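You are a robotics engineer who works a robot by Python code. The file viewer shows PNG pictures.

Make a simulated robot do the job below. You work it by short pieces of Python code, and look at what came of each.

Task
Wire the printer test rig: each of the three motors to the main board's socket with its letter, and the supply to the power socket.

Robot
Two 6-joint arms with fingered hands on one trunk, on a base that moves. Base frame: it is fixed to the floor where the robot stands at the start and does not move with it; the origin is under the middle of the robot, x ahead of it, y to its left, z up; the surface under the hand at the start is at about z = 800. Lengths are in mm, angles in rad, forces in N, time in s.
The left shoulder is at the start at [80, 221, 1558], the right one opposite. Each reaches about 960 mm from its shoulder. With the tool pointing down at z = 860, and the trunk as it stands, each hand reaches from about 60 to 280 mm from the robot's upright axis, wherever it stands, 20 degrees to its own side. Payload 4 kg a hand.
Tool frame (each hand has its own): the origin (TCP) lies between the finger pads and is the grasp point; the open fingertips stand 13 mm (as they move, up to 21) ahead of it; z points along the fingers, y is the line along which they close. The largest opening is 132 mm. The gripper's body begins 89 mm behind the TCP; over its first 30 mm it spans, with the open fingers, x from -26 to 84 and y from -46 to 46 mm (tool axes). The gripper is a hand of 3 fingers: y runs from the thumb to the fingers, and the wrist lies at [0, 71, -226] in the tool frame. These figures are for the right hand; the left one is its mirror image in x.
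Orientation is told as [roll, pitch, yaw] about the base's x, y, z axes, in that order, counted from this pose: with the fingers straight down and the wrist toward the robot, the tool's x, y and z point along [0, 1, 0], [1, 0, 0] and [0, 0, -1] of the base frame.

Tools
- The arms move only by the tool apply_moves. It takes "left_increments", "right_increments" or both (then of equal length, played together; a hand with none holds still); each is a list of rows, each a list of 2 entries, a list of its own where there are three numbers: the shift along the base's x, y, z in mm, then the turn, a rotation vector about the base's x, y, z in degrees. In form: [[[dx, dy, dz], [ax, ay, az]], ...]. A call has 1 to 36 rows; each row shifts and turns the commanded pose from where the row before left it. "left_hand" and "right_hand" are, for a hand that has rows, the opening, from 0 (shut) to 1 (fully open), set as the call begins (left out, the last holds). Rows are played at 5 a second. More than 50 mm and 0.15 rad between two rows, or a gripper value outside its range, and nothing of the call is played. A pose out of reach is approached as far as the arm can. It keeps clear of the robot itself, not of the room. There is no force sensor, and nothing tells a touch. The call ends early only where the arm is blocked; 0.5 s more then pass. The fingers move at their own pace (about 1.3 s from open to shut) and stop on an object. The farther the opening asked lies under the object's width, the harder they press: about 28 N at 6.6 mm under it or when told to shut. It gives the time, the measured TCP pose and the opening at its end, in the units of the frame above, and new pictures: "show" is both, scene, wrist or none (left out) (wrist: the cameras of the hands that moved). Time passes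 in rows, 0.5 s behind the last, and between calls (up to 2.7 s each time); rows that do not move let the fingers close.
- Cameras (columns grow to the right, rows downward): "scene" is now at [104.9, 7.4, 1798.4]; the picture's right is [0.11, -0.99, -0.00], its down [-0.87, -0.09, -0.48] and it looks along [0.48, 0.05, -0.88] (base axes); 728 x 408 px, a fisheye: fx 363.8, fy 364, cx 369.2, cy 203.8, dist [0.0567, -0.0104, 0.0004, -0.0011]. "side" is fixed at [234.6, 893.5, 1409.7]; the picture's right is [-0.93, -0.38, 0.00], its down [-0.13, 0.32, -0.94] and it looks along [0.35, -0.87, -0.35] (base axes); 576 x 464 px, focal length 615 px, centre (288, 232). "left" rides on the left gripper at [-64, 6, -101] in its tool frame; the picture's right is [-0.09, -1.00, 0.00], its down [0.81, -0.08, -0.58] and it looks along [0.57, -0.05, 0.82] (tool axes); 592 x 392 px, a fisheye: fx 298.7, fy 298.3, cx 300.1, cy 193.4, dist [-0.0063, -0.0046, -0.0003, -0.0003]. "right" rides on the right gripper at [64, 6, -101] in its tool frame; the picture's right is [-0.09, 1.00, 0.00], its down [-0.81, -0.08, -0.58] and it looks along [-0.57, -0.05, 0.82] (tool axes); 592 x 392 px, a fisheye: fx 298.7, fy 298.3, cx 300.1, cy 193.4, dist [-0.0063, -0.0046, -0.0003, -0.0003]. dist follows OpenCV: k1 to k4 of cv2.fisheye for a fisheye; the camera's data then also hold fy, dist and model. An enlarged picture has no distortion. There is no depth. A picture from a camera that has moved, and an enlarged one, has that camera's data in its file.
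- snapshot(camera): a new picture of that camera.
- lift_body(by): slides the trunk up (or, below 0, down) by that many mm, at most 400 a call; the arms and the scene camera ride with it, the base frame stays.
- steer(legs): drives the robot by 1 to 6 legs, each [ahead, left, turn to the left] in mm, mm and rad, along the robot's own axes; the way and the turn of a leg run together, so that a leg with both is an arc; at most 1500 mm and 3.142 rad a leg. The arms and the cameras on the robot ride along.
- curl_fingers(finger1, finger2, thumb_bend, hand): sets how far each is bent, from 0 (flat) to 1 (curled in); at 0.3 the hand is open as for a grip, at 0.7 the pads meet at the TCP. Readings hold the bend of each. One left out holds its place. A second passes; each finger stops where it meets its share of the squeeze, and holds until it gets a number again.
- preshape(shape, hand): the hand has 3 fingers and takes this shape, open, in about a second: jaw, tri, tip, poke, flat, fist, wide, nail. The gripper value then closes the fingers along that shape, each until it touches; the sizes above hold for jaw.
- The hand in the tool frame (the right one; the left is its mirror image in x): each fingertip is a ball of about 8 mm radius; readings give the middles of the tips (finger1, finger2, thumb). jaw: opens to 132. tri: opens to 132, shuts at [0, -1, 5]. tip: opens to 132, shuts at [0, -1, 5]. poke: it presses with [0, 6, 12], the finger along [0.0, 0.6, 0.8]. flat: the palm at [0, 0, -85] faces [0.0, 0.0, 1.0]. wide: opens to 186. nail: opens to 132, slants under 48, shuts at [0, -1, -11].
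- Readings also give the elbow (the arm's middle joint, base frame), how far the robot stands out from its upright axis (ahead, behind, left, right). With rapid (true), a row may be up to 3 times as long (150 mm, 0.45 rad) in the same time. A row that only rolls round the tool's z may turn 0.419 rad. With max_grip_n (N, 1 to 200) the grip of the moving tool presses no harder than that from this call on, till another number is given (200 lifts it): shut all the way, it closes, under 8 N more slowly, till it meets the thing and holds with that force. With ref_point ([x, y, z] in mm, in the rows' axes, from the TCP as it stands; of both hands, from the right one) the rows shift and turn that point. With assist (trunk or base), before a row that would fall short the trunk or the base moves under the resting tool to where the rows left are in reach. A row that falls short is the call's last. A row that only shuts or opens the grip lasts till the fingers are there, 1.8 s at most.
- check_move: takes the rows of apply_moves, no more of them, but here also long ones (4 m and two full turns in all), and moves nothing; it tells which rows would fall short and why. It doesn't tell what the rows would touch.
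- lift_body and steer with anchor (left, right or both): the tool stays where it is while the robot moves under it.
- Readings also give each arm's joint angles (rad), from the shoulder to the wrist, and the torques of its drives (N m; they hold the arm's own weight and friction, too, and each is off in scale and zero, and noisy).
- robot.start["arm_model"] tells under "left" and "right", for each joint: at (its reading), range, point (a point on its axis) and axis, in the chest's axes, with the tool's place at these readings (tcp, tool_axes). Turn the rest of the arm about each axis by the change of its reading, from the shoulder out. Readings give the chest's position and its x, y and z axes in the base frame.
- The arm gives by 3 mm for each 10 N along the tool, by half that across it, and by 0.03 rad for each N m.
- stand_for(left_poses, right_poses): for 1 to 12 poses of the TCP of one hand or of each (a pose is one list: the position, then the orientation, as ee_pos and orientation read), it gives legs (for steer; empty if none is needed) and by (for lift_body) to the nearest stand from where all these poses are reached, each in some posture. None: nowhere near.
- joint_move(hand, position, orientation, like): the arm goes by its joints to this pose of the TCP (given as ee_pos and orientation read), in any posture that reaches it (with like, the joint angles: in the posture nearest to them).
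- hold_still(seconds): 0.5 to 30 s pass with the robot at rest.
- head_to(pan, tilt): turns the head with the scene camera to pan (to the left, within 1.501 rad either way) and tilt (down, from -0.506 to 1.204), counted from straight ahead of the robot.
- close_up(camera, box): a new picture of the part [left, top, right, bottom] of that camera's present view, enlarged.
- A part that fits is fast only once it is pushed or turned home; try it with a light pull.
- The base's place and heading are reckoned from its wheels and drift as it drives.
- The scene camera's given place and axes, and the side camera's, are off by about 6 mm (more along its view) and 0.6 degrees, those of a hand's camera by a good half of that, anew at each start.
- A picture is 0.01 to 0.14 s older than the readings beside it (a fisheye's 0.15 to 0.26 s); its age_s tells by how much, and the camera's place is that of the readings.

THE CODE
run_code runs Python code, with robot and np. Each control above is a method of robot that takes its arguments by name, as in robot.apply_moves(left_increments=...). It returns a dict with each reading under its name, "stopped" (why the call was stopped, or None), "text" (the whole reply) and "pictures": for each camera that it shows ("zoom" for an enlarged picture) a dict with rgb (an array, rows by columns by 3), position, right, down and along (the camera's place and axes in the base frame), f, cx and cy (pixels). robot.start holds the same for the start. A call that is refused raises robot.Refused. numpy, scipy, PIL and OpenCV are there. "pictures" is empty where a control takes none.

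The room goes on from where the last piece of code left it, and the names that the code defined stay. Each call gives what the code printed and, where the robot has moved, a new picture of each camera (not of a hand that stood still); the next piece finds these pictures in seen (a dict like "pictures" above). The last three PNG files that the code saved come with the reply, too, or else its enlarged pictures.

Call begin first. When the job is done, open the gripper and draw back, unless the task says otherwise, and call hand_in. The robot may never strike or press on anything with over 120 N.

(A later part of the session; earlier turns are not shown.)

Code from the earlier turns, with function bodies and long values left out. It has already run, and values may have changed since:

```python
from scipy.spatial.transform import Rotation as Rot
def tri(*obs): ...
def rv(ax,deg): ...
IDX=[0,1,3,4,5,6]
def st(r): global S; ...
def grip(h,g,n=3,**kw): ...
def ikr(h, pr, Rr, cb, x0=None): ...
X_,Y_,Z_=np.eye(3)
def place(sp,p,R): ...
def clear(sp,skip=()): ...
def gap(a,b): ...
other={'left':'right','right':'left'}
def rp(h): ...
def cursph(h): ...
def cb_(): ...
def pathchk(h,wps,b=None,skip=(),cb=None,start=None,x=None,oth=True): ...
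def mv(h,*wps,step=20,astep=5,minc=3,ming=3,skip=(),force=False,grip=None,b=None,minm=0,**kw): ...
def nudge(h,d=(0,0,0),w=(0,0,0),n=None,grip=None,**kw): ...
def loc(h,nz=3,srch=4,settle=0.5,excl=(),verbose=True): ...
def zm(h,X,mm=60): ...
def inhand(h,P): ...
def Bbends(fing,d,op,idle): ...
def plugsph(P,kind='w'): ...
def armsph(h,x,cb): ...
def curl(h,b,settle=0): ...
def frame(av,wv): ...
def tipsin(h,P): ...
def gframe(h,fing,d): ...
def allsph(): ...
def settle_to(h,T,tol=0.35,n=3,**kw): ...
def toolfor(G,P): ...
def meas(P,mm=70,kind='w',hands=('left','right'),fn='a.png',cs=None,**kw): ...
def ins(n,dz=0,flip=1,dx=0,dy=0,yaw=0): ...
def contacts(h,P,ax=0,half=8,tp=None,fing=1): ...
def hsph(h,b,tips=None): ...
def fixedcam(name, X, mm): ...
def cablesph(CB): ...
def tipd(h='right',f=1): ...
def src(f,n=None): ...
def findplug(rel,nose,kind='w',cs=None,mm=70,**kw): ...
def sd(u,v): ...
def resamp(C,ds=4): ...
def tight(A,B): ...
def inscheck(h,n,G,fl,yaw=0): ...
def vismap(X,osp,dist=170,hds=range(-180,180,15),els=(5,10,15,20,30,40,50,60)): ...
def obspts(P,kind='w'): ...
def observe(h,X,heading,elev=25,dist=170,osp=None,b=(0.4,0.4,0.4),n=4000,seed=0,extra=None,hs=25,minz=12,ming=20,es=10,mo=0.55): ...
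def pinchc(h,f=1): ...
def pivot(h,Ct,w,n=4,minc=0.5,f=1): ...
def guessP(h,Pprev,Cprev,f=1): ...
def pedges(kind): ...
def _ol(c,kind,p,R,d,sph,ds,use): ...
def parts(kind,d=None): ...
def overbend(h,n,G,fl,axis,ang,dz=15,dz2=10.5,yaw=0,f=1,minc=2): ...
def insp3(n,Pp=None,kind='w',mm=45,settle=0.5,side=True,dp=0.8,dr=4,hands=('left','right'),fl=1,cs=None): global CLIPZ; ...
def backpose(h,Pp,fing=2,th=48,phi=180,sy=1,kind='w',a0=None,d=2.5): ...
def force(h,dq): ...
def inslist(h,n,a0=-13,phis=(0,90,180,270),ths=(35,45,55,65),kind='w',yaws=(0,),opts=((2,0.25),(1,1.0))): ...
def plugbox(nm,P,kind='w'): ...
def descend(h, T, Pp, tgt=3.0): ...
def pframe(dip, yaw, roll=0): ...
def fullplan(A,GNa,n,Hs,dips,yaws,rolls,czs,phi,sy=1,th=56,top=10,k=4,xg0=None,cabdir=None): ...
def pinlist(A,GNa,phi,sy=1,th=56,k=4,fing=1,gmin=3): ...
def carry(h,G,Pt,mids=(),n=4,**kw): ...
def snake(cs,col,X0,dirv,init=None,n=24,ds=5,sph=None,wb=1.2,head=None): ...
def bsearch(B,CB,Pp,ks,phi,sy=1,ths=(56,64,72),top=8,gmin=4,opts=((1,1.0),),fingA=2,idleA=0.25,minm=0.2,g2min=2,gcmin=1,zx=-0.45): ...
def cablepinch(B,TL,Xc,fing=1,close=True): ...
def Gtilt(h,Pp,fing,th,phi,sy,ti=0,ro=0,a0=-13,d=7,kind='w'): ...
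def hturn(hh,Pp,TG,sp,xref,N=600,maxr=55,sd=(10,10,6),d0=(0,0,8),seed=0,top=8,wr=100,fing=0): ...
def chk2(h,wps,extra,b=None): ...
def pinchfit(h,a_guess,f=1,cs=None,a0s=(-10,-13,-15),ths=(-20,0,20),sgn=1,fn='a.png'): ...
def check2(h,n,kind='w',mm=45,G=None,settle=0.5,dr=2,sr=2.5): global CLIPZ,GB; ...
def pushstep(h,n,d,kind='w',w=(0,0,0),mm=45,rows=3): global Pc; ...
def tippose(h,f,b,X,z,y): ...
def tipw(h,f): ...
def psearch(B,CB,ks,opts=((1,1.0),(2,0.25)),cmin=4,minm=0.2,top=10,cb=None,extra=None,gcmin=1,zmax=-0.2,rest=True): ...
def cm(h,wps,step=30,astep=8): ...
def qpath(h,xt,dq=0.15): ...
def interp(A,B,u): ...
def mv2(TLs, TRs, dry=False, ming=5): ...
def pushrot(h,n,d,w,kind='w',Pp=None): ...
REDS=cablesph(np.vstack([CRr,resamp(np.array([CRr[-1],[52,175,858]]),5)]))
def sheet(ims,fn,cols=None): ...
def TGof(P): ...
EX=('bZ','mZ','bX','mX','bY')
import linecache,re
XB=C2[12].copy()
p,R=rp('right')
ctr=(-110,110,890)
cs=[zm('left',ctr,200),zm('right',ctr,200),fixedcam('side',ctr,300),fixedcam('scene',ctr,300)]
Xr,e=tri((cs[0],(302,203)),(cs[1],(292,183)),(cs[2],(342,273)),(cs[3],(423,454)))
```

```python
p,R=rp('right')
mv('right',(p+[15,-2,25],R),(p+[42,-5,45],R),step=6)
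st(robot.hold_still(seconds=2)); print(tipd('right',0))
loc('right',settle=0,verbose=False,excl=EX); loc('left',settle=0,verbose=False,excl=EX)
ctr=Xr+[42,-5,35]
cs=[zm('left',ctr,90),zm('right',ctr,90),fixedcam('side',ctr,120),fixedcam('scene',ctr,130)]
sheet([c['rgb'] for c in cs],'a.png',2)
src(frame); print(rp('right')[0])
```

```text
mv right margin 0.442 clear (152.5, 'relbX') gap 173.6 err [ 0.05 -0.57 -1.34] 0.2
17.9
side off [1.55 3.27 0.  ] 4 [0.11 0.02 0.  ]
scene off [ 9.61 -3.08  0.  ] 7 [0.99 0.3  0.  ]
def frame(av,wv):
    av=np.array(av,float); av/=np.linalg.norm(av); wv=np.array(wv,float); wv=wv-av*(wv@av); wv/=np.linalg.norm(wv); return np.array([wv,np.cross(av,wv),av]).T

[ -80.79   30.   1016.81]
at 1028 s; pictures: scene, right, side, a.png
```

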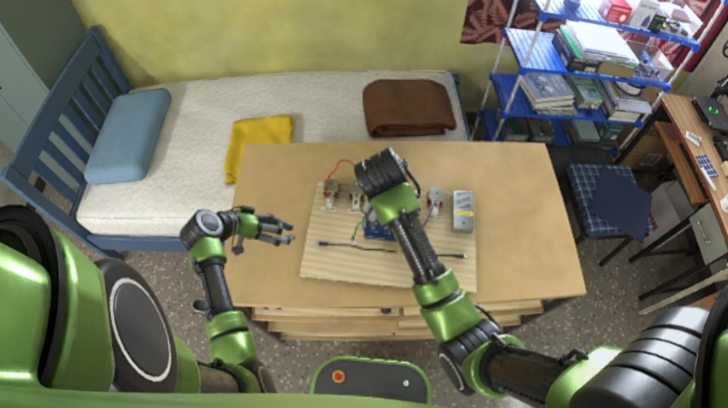

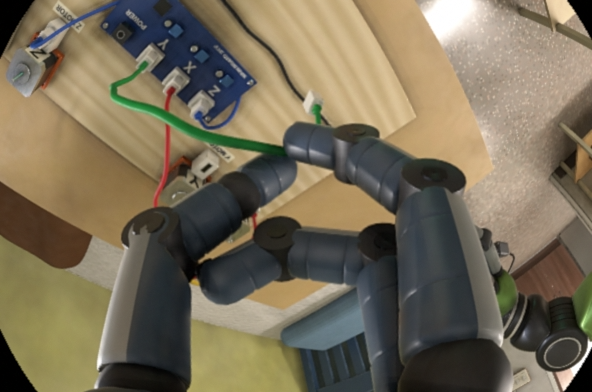

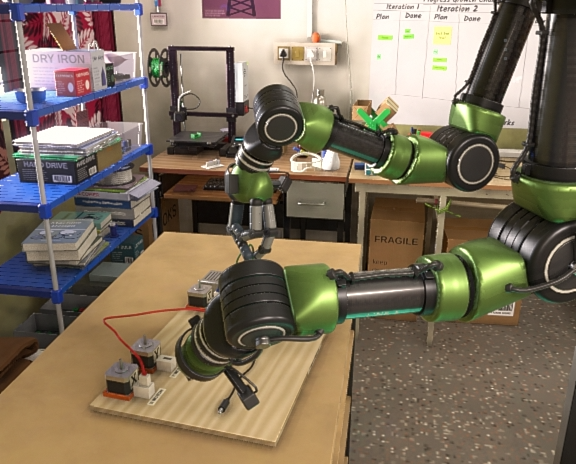

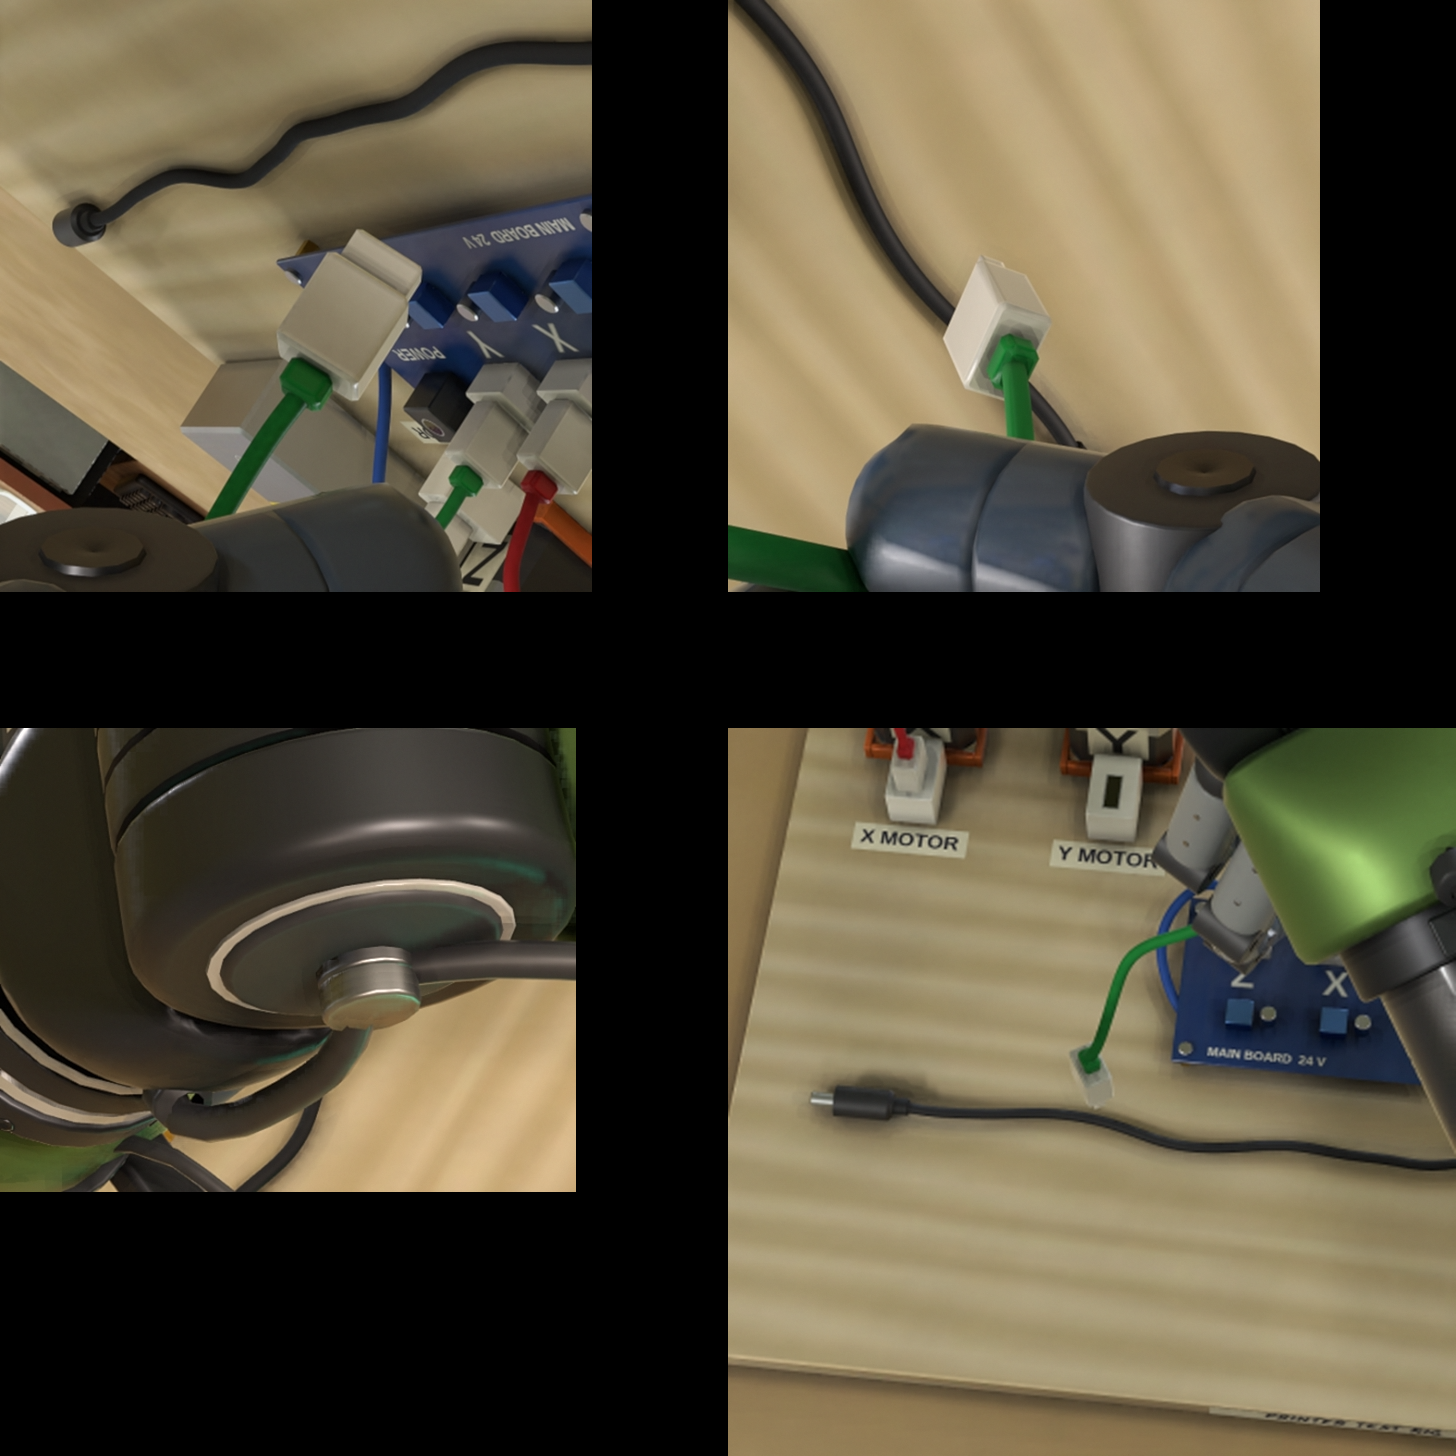

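```python
Xr,e=tri((cs[0],(305,383)),(cs[1],(285,358))); print(Xr,e)
P=meas((Xr-Z_*21,frame(-Z_,[0.93,0.35,0])),cs=cs[:2],dp=2.5,dr=12,keep=3)
print(P)
cb=cb_()
for sg in (1,-1):
    Pp=(P[0],frame(P[1][:,2],sg*P[1][:,0]))
    for ro in (-15,0,15):
        T=Gtilt('left',Pp,1,55,0,1,ro=ro)
        for seed in ([0.2,-0.2,1.55,0.5,-0.7,-2.4],[-0.41,0.19,1.02,-0.78,-1.1,0]):
            x,m=ikr('left',*T,cb,np.array(seed)); print(sg,ro,np.round(T[1][:,2],2),np.round(x,2),round(m,2),clear(place(hsph('left',S['left_bend']),*T)), gap(np.vstack([place(hsph('left',S['left_bend']),*T),armsph('left',x,cb)]),cursph('right')))
Ti=Gtilt('left',ins('mY',0,-1),1,55,0,1); print(Ti, ikr('left',*Ti,cb,np.array([-0.41,0.19,1.02,-0.78,-1.1,0])), ins('mY',0,-1))
```

```text
[-92.67  82.18 896.51] [0.43 0.43]
multifit [np.float32(0.83), np.float32(0.83), np.float32(0.83), np.float32(0.83), np.float32(0.83), np.float32(0.83)] p [-92.23  82.63 875.8 ] w [0.858, 0.513, -0.007] a [-0.0, -0.014, -1.0] spread [0. 0. 0.]
(array([-92.23,  82.63, 875.8 ]), array([[ 0.86,  0.51, -0.  ],
       [ 0.51, -0.86, -0.01],
       [-0.01,  0.01, -1.  ]]))
1 -15 [ 0.6   0.55 -0.58] [-0.73  0.16  1.22 -0.52 -1.91  0.73] 0.09 (60.4, 'loopZ2') 5.5906154141925555
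1 -15 [ 0.6   0.55 -0.58] [-0.73  0.16  1.22 -0.52 -1.91  0.73] 0.09 (60.4, 'loopZ2') 5.5906154141925555
1 0 [ 0.72  0.37 -0.58] [-0.74  0.03  1.38 -0.63 -1.8   0.5 ] 0.21 (61.7, 'loopZ2') 33.943549992981616
1 0 [ 0.72  0.37 -0.58] [-0.74  0.03  1.38 -0.63 -1.8   0.5 ] 0.21 (61.7, 'loopZ2') 33.943549992981616
1 15 [ 0.8   0.17 -0.58] [-0.72 -0.09  1.51 -0.7  -1.63  0.28] 0.37 (63.8, 'loopZ2') 52.27159732103151
1 15 [ 0.8   0.17 -0.58] [-0.72 -0.09  1.51 -0.7  -1.63  0.28] 0.37 (63.8, 'loopZ2') 52.27159732103151
-1 -15 [-0.6  -0.56 -0.57] [ 0.04  0.38  0.9   0.79 -1.34 -3.  ] -0.93 (35.8, 'loopZ') 87.55165461706366
-1 -15 [-0.6  -0.56 -0.57] [ 0.04  0.38  0.9   0.79 -1.34 -3.  ] -0.93 (35.8, 'loopZ') 87.55165461706366
-1 0 [-0.73 -0.39 -0.57] [-0.01  0.64  0.44  0.77 -1.33 -3.  ] -1.69 (34.1, 'loopZ') 85.19415100988869
-1 0 [-0.73 -0.39 -0.57] [-0.01  0.64  0.44  0.77 -1.33 -3.  ] -1.69 (34.1, 'loopZ') 85.19415100988869
-1 15 [-0.8  -0.19 -0.57] [-0.04  0.86  0.23  0.8  -1.3  -3.  ] -2.51 (37.2, 'loopZ') 70.21049194828294
-1 15 [-0.8  -0.19 -0.57] [-0.04  0.86  0.23  0.8  -1.3  -3.  ] -2.51 (37.2, 'loopZ') 70.21048887488968
(array([ 51.2 ,  97.97, 852.11]), array([[ 0.51,  0.27,  0.82],
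       [ 0.53, -0.85, -0.04],
       [ 0.68,  0.46, -0.57]])) (array([-0.42,  0.18,  1.05, -0.8 , -1.12, -0.01]), np.float64(0.7480428173758342)) (array([ 51.98,  94.91, 832.1 ]), array([[ 1.,  0.,  0.],
       [ 0., -1.,  0.],
       [ 0.,  0., -1.]]))
at 1028 s; pictures: a.png
```

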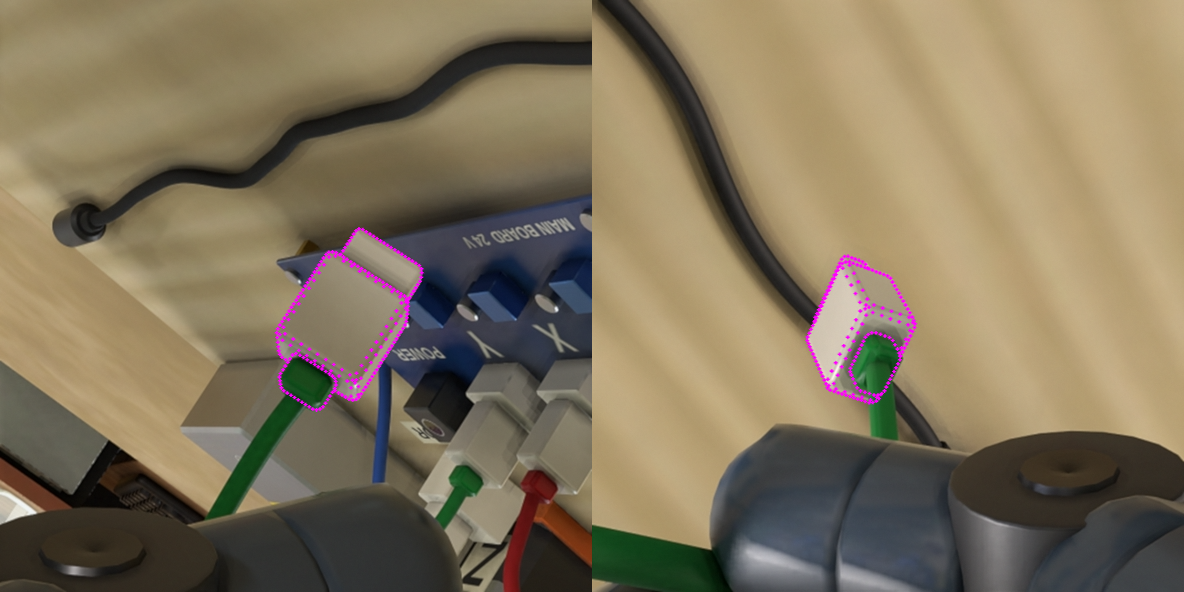

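```python
src(plugsph); src(pathchk)
pr,Rr=rp('right'); XC=pr+Rr@gframe('right',1,4.2)[0]
HG=cablesph(resamp(np.array([Xr,Xr+[2,-4,40],Xr+[4,-15,80],XC+[-3,22,-15],XC,[-60,0,1030],[-20,-30,1000],[0,-36,900],[0,-36,856]],float),5))
OB=np.vstack([HG,plugsph(P,'w'),REDS])
TG=Gtilt('left',P,1,55,0,1,ro=3)
TP=(TG[0]-TG[1][:,2]*55,TG[1])
xP,m=ikr('left',*TP,cb,np.array([-0.74,0.03,1.38,-0.63,-1.8,0.5])); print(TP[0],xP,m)
x0=np.array(S['left_joint angles'])[IDX]
xm=(x0+xP)/2
w=qpath('left',xP); print(chk2('left',w,OB))
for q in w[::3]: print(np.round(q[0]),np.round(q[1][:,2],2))
cm('left',w)
```

```text
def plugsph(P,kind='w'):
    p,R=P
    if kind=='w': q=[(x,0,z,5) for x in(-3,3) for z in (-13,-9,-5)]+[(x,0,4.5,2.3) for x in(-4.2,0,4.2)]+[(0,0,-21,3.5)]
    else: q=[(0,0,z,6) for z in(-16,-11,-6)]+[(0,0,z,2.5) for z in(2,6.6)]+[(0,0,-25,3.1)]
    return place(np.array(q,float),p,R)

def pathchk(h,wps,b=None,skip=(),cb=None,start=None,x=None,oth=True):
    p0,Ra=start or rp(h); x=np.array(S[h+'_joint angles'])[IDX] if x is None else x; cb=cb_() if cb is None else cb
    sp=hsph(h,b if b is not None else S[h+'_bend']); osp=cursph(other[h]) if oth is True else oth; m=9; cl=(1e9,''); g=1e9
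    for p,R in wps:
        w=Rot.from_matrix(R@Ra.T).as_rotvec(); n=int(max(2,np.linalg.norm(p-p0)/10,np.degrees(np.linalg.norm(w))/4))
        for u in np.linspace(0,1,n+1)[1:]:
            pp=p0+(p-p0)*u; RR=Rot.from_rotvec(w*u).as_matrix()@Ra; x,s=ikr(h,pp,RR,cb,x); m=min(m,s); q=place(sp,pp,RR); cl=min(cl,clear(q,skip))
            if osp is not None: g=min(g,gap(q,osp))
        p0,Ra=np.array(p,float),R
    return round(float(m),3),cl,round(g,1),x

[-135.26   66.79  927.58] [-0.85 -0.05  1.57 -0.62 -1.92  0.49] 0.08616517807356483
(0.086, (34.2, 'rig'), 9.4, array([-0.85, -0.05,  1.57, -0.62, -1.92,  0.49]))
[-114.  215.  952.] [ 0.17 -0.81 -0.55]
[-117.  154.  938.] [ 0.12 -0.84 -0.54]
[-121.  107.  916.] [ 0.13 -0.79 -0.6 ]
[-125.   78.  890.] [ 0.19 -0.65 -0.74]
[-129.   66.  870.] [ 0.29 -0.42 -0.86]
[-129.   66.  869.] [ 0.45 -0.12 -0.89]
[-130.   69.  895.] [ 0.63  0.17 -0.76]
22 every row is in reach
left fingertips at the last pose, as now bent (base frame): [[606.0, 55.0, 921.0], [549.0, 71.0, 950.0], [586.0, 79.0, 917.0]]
at 1028 s; pictures: scene, side
```

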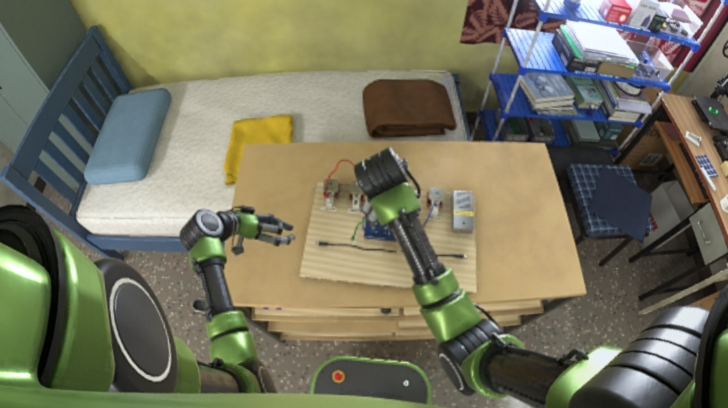

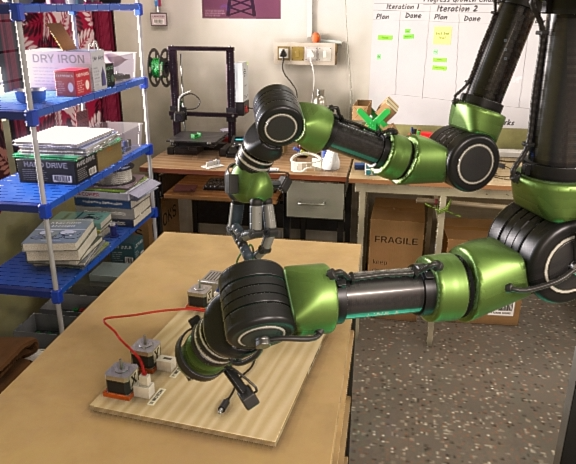

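```python
def fullchk(h,wps,extra=None,b=None):
    cb=cb_(); x=np.array(S[h+'_joint angles'])[IDX]; o=cursph(other[h]); sp=hsph(h,b or S[h+'_bend']); g=ge=1e9; m=9; cl=(1e9,''); s2=9; p0,Ra=rp(h)
    for p,R in wps:
        w=Rot.from_matrix(R@Ra.T).as_rotvec(); n=int(max(1,np.linalg.norm(p-p0)/10,np.degrees(np.linalg.norm(w))/4))
        for u in np.linspace(0,1,n+1)[1:]:
            pp=p0+(p-p0)*u; RR=Rot.from_rotvec(w*u).as_matrix()@Ra; x,s=ikr(h,pp,RR,cb,x); m=min(m,s); s2=min(s2,x[1]); q=np.vstack([place(sp,pp,RR),armsph(h,x,cb)]); g=min(g,gap(q,o)); cl=min(cl,clear(q))
            if extra is not None: ge=min(ge,gap(q,extra))
        p0,Ra=p,R
    print('full',h,'margin',round(m,2),'sh',round(s2,2),'clear',cl,'gap arms',round(g,1),'gap extra',round(ge,1),np.round(x,2)); return m,s2,cl,g,ge
src(cursph)
TG=Gtilt('left',P,1,55,0,1,ro=5)
TP=(TG[0]-TG[1][:,2]*32,TG[1])
xP,m=ikr('left',*TP,cb,np.array([-0.74,0.03,1.38,-0.63,-1.8,0.5])); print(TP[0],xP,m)
w=qpath('left',xP); n=len(w)
w2=[(q[0]+np.sin(np.pi*((i+1)/n)**1.5)*np.array([-38,12,10]),q[1]) for i,q in enumerate(w)]
fullchk('left',w2,OB); cm('left',w2); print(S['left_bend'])
```

```text
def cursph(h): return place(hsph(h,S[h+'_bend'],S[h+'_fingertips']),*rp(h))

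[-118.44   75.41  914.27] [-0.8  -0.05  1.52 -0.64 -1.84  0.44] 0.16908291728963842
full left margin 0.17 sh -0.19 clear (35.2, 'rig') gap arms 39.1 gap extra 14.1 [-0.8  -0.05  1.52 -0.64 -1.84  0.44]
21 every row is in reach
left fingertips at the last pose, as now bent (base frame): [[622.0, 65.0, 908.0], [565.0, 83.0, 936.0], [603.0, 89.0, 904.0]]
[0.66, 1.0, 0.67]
at 1028 s; pictures: scene, side
```

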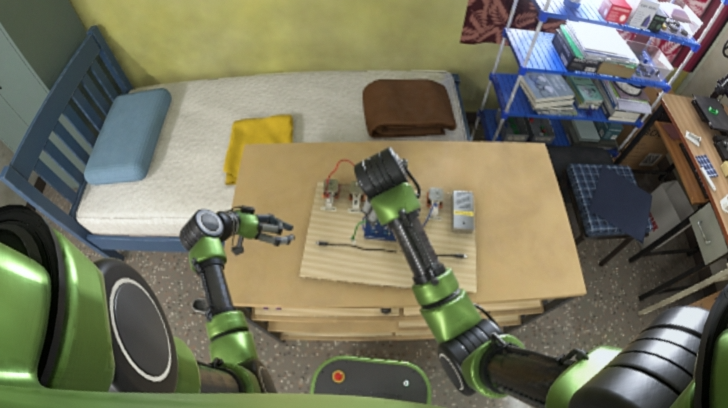

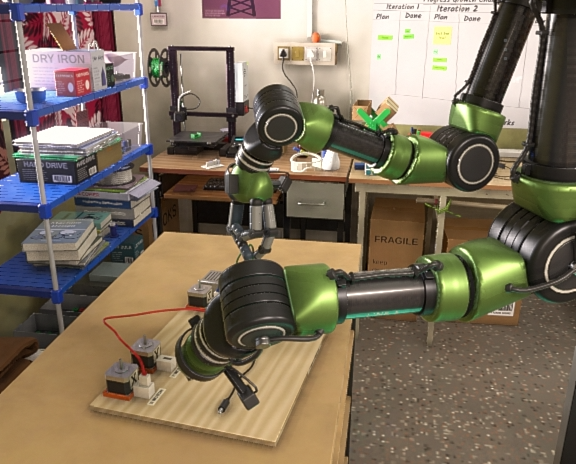

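```python
AR=armsph('right',np.array(S['right_joint angles'])[IDX],cb_())
r_=fullchk('left',w2,AR)
if r_[4]>20:
    grip('left',None,1,max_grip_n=28)
    print(Bbends(1,10,5,1.0))
    curl('left',Bbends(1,10,5,1.0))
    mv('left',*w2,step=25,astep=7)
    st(robot.hold_still(seconds=0.7))
    loc('left',verbose=False,excl=EX); loc('right',settle=0,verbose=False,excl=EX)
    P=meas(P,dp=1.5,dr=6,keep=2)
    print(np.round(np.array(S['left_joint angles'])[IDX],2))
```

```text
full left margin 0.17 sh -0.19 clear (35.2, 'rig') gap arms 39.1 gap extra 21.4 [-0.8  -0.05  1.52 -0.64 -1.84  0.44]
[0.6516110687068024, 1.0, 0.6532990546821466]
curl left [0.65, 1.0, 0.66] [[-11.8, 16.3, 5.7], [12.0, -20.4, -43.9], [0.3, -16.9, 4.1]]
mv left margin 0.169 clear (34.4, 'rig') gap 39.1 err [ 0.79 -2.98 -0.49] 0.3
multifit [np.float32(0.87), np.float32(0.87), np.float32(0.87), np.float32(0.87), np.float32(0.87), np.float32(0.87)] p [-91.61  82.26 876.01] w [0.86, 0.511, -0.004] a [0.004, -0.016, -1.0] spread [0.02 0.02 0.03]
[-0.81 -0.05  1.53 -0.65 -1.85  0.45]
at 1036 s; pictures: scene, left, side, a.png
```

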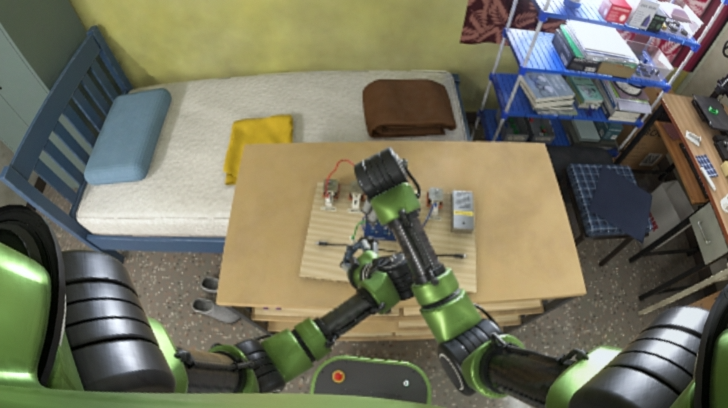

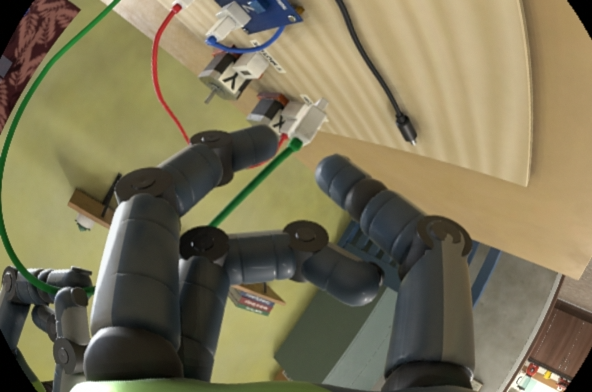

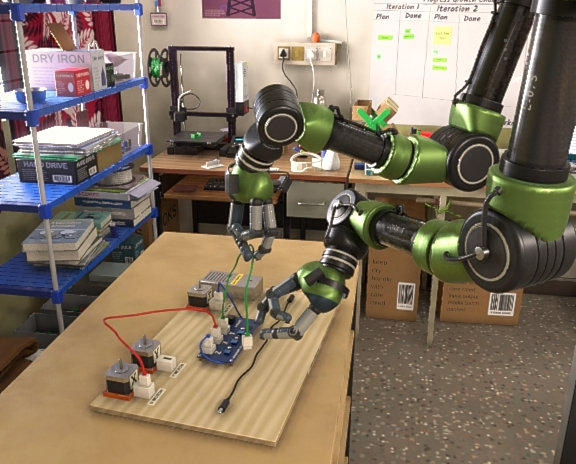

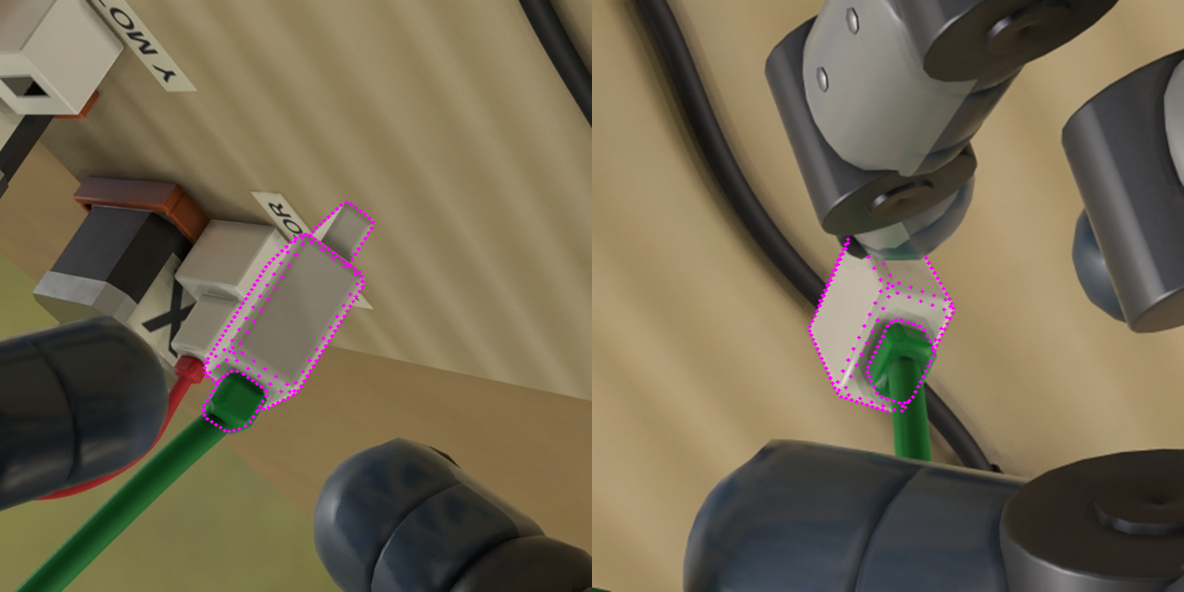

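```python
TG=Gtilt('left',P,1,55,0,1,ro=0)
mv('left',(TG[0]-TG[1][:,2]*20,TG[1]),(TG[0]-TG[1][:,2]*6,TG[1]),step=6)
loc('left',verbose=False,excl=EX)
settle_to('left',TG,tol=0.5,n=2,excl=EX)
loc('right',settle=0,verbose=False,excl=EX)
cs=[zm('left',P[0]+[0,0,8],60),zm('right',P[0]+[0,0,8],60),fixedcam('side',P[0]+[0,0,8],60)]
P=meas(P,cs=cs,dp=1,dr=4,keep=2)
print(tipsin('left',P)); src(tipsin); src(contacts)
```

```text
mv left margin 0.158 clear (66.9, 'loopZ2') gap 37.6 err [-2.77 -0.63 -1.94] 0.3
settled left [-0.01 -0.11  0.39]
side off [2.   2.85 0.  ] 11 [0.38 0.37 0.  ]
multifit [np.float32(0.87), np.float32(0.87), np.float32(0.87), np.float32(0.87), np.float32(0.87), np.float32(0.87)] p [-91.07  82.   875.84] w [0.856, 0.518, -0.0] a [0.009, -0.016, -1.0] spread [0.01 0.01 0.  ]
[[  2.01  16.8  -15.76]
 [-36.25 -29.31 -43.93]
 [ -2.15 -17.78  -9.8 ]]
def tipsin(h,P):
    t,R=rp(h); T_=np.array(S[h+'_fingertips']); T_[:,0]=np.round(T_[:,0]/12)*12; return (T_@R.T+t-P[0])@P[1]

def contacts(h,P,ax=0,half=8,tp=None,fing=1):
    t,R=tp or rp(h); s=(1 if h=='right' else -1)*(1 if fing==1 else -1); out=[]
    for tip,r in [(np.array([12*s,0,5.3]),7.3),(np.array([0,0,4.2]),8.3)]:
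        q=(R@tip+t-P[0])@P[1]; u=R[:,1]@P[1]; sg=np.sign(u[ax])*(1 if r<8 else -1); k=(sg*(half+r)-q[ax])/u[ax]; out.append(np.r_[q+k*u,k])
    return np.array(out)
at 1041 s; pictures: scene, left, side, a.png
```

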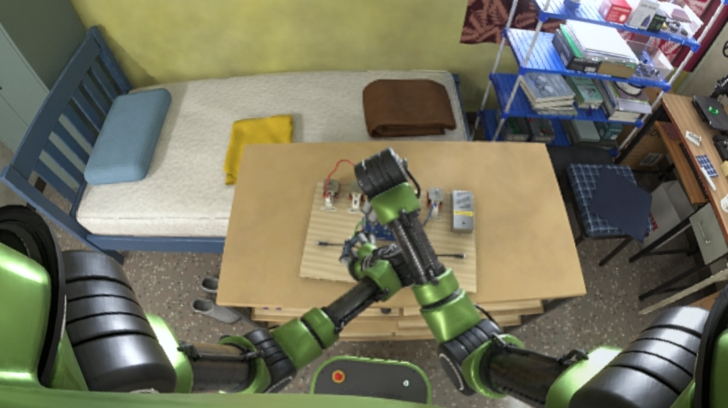

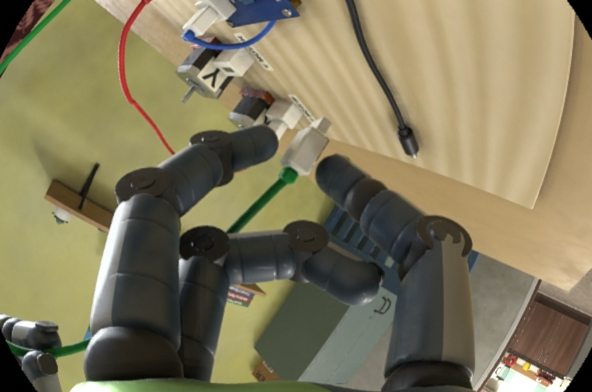

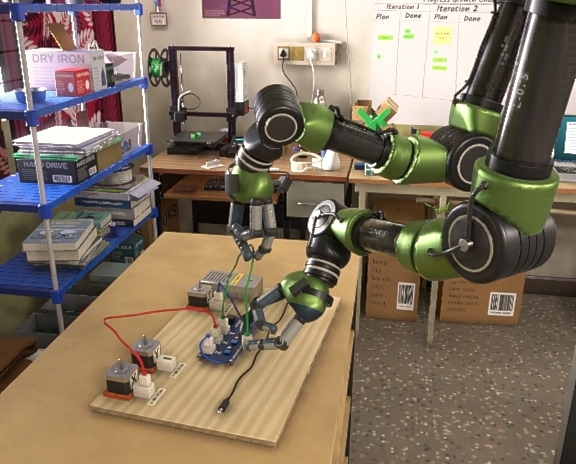

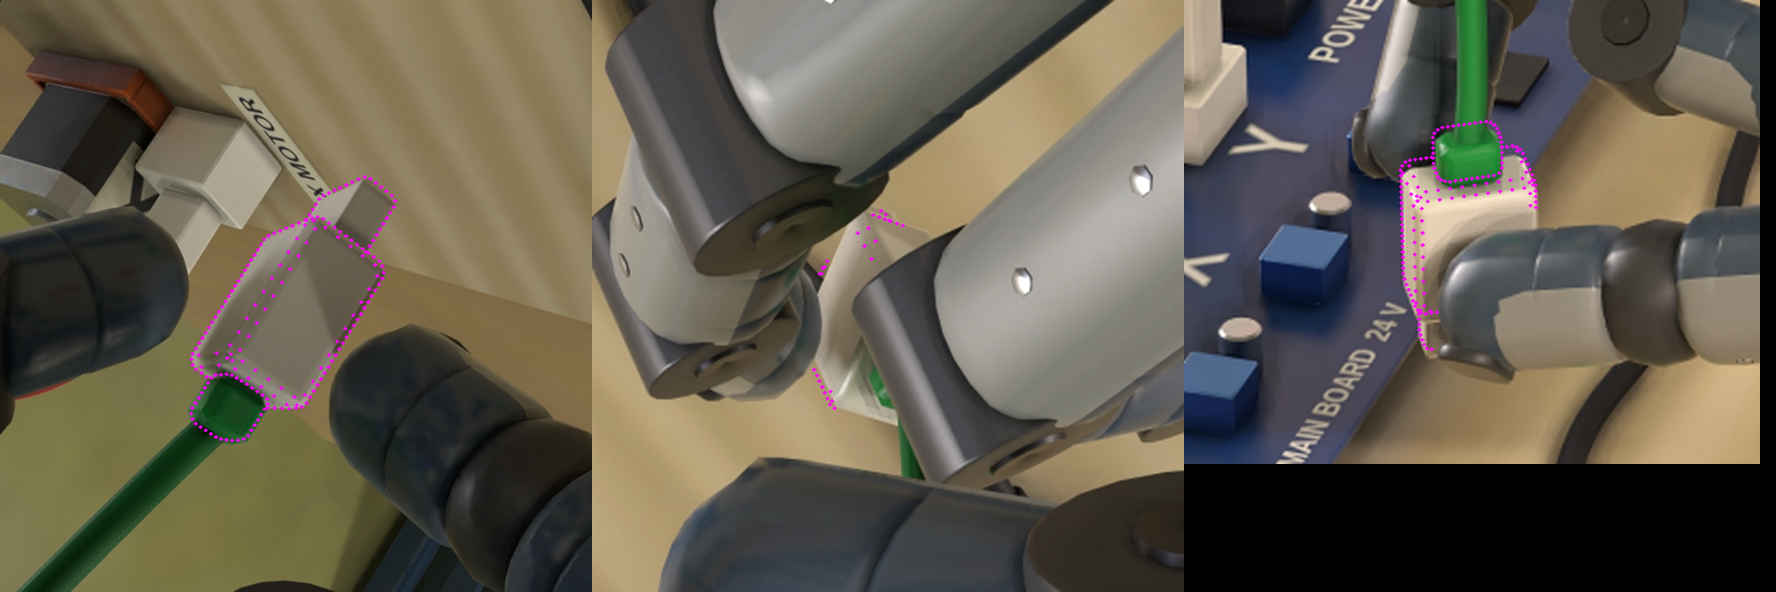

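```python
curl('left',[0.76,None,0.69],0.6); print(tipd('left',0))
curl('left',[None,None,0.72],0.6); print(tipd('left',0))
loc('left',settle=0,verbose=False,excl=EX)
cs=[zm('left',P[0]+[0,0,8],60),fixedcam('side',P[0]+[0,0,8],60),fixedcam('scene',P[0]+[0,0,8],70)]
Q=meas(P,cs=cs,dp=1.5,dr=8,keep=3)
print(tipsin('left',Q))
```

```text
curl left [0.72, 1.0, 0.68] [[-12.3, 5.8, 1.3], [12.0, -20.4, -43.9], [-0.5, -10.0, 3.7]]
19.9
curl left [0.7, 1.0, 0.7] [[-12.3, 10.8, 2.9], [12.0, -20.4, -43.9], [-0.2, -6.2, 4.3]]
20.9
side off [2.01 2.85 0.  ] 11 [0.39 0.36 0.  ]
scene off [10.   -3.14  0.  ] 6 [0.83 0.32 0.  ]
multifit [np.float32(0.88), np.float32(0.87), np.float32(0.87), np.float32(0.87), np.float32(0.87), np.float32(0.87)] p [-92.01  79.58 878.69] w [0.898, 0.438, -0.033] a [-0.036, -0.001, -0.999] spread [0.03 0.02 0.01]
sheet scaled 0.824
[[  0.89   9.89 -12.42]
 [-38.13 -29.05 -38.9 ]
 [  1.69 -10.93 -11.42]]
at 1045 s; pictures: scene, left, side, a.png
```

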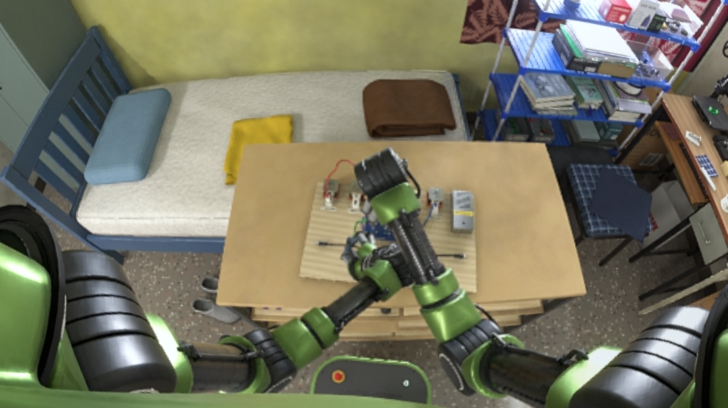

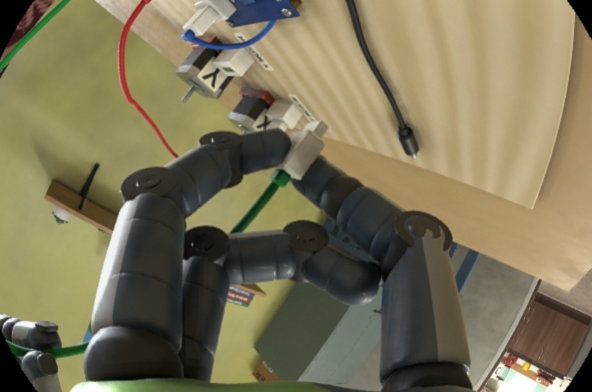

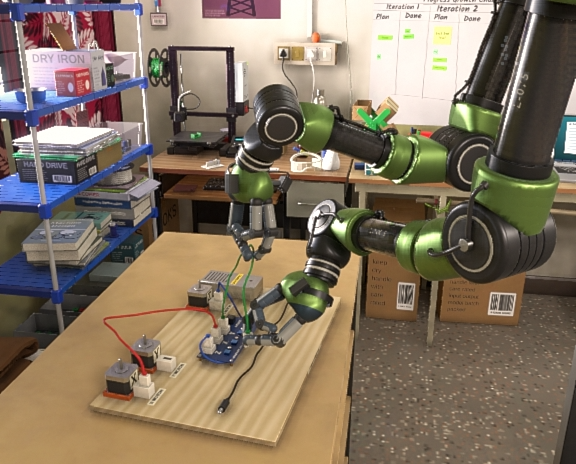

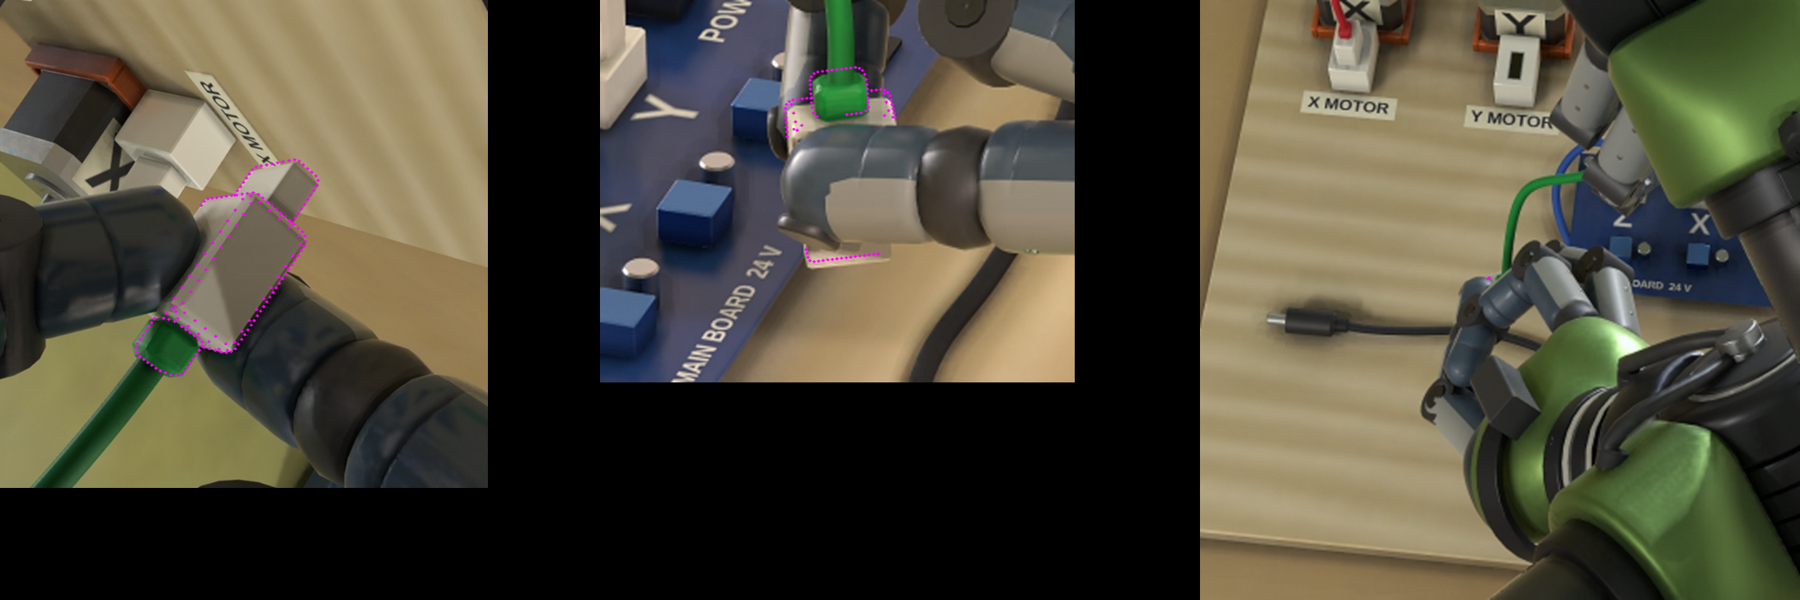

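```python
GB=inhand('left',Q)
src(interp); src(carry); src(toolfor)
spL=hsph('left',S['left_bend'])
for dz in (0,10,30,50):
    T=toolfor(GB,ins('mY',dz,-1)); q=place(spL,*T); print(dz,clear(q),round(gap(q,REDS),1),ikr('left',*T,cb_(),np.array(S['left_joint angles'])[IDX]))
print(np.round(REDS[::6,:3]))
```

```text
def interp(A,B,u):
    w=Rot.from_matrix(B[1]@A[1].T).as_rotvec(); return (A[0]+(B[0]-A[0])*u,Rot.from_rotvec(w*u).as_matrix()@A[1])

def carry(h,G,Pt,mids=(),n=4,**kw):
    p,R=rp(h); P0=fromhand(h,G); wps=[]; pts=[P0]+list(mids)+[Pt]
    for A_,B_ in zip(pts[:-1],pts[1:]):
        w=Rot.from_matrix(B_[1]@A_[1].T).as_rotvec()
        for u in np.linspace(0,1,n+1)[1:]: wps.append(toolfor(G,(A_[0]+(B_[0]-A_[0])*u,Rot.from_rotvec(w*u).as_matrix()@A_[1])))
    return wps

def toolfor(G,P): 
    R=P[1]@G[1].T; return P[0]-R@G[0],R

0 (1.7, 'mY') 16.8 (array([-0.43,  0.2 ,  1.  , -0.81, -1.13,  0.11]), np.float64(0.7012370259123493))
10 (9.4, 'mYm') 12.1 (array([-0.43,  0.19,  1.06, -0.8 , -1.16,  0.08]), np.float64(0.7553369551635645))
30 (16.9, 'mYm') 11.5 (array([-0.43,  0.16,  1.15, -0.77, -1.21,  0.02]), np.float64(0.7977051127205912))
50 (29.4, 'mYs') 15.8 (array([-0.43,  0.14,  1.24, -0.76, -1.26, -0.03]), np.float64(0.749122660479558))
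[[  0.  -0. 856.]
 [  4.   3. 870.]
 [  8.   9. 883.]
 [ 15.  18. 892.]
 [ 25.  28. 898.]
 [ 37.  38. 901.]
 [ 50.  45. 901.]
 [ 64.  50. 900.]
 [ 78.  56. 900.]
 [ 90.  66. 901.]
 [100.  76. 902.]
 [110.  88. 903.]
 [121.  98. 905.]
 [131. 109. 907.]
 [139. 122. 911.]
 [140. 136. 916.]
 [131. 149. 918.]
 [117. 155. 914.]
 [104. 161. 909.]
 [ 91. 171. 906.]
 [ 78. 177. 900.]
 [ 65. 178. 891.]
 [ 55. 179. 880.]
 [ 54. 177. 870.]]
at 1045 s; pictures: none, as the robot has not moved
```

```python
mR=gframe('right',1,4.2)[0]
pr,Rr=rp('right'); XC=pr+Rr@mR; print(XC)
Pe=ins('mY',38,-1,dx=-6)
N=18; TLs=[];TRs=[]
RP=resamp(np.array([XC,[-40,25,1008],[10,15,1000],[60,15,985],[98,25,960]],float),1.0)
for i in range(1,N+1):
    u=i/N; Pp=interp(Q,Pe,u); Pp=(Pp[0]+np.sin(np.pi*u)*np.array([-8,12,18]),Pp[1]); TLs.append(toolfor(GB,Pp))
    X=RP[min(len(RP)-1,int(u*(len(RP)-1)))]; Rn=rv(Z_,10*u)@Rr; TRs.append((X-Rn@mR,Rn))
    print(i,np.round(Pp[0]),np.round(X),round(np.linalg.norm(X-(Pp[0]-22*Pp[1][:,2]))),round(np.linalg.norm(X-[0,-36,856])),round(gap(place(spL,*TLs[-1]),REDS)),round(gap(place(hsph('right',S['right_bend']),*TRs[-1]),REDS)))
mv2(TLs,TRs,dry=True)
```

```text
[ -83.34   25.74 1011.66]
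1 [-86.  83. 881.] [ -73.   26. 1011.] 122 182 91 135
2 [-79.  85. 884.] [ -62.   25. 1010.] 121 177 88 128
3 [-73.  88. 886.] [ -51.   25. 1009.] 121 173 85 122
4 [-66.  91. 888.] [ -41.   25. 1008.] 120 169 82 116
5 [-60.  93. 890.] [ -31.   23. 1007.] 121 165 79 110
6 [-53.  95. 891.] [ -20.   21. 1005.] 122 161 75 104
7 [-46.  97. 892.] [  -9.   19. 1003.] 123 157 72 100
8 [-39.  98. 893.] [   0.   17. 1002.] 125 155 68 96
9 [-31.  99. 892.] [  11.   15. 1000.] 127 153 63 92
10 [-23. 100. 892.] [ 21.  15. 997.] 127 151 59 88
11 [-15. 100. 890.] [ 31.  15. 994.] 126 150 53 85
12 [ -7. 100. 889.] [ 41.  15. 991.] 126 150 48 82
13 [  2. 100. 886.] [ 52.  15. 987.] 126 150 42 79
14 [ 10.  99. 884.] [ 62.  16. 984.] 126 151 36 77
15 [ 19.  98. 881.] [ 70.  18. 978.] 122 151 31 72
16 [ 28.  97. 877.] [ 79.  20. 972.] 118 152 25 68
17 [ 37.  96. 874.] [ 88.  22. 966.] 114 153 20 64
18 [ 46.  95. 870.] [ 97.  25. 960.] 111 155 15 59
mv2 margin 0.23 clear (26.8, 'mYm') gap 40.4 {'left': array([-0.44,  0.13,  1.21, -0.77, -1.24,  0.01]), 'right': array([-0.4 ,  0.66,  0.86, -0.29, -1.06, -2.24])}
at 1045 s; pictures: none, as the robot has not moved
```

```python
TLs=[];TRs=[]
for i in range(1,N+1):
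    u=i/N; Pp=interp(Q,Pe,u); Pp=(Pp[0]+np.sin(np.pi*u)*np.array([-8,8,18]),Pp[1]); TLs.append(toolfor(GB,Pp))
    X=RP[min(len(RP)-1,int(u*(len(RP)-1)))]+np.sin(np.pi*u)*np.array([5,6,-8]); Rn=rv(Z_,10*u)@Rr; TRs.append((X-Rn@mR,Rn))
    print(round(np.linalg.norm(X-(Pp[0]-22*Pp[1][:,2]))),end=' ')
r=mv2(TLs,TRs)
st(robot.hold_still(seconds=0.7)); print(tipd('left',0),tipd('right',0))
loc('left',settle=0,verbose=False,excl=EX+('mY',)); loc('right',settle=0,verbose=False,excl=EX+('mY',))
sheet([fixedcam('side',(50,50,900),330)['rgb'],fixedcam('scene',(50,50,900),330)['rgb']],'a.png',2)
```

```text
120 117 115 113 113 113 114 115 117 117 117 118 119 120 117 115 113 111 mv2 margin 0.23 clear (26.8, 'mYm') gap 36.1 {'left': array([-0.44,  0.13,  1.21, -0.77, -1.24,  0.01]), 'right': array([-0.4 ,  0.66,  0.86, -0.29, -1.06, -2.24])}
err [-1.94  1.2  -0.53] [-2.   -0.84  0.57]
20.6 17.9
side off [1.85 3.01 0.  ] 9 [0.34 0.39 0.  ]
scene off [ 7.94 -3.9   0.  ] 3 [0.26 0.19 0.  ]
at 1049 s; pictures: scene, right, left, side, a.png
```

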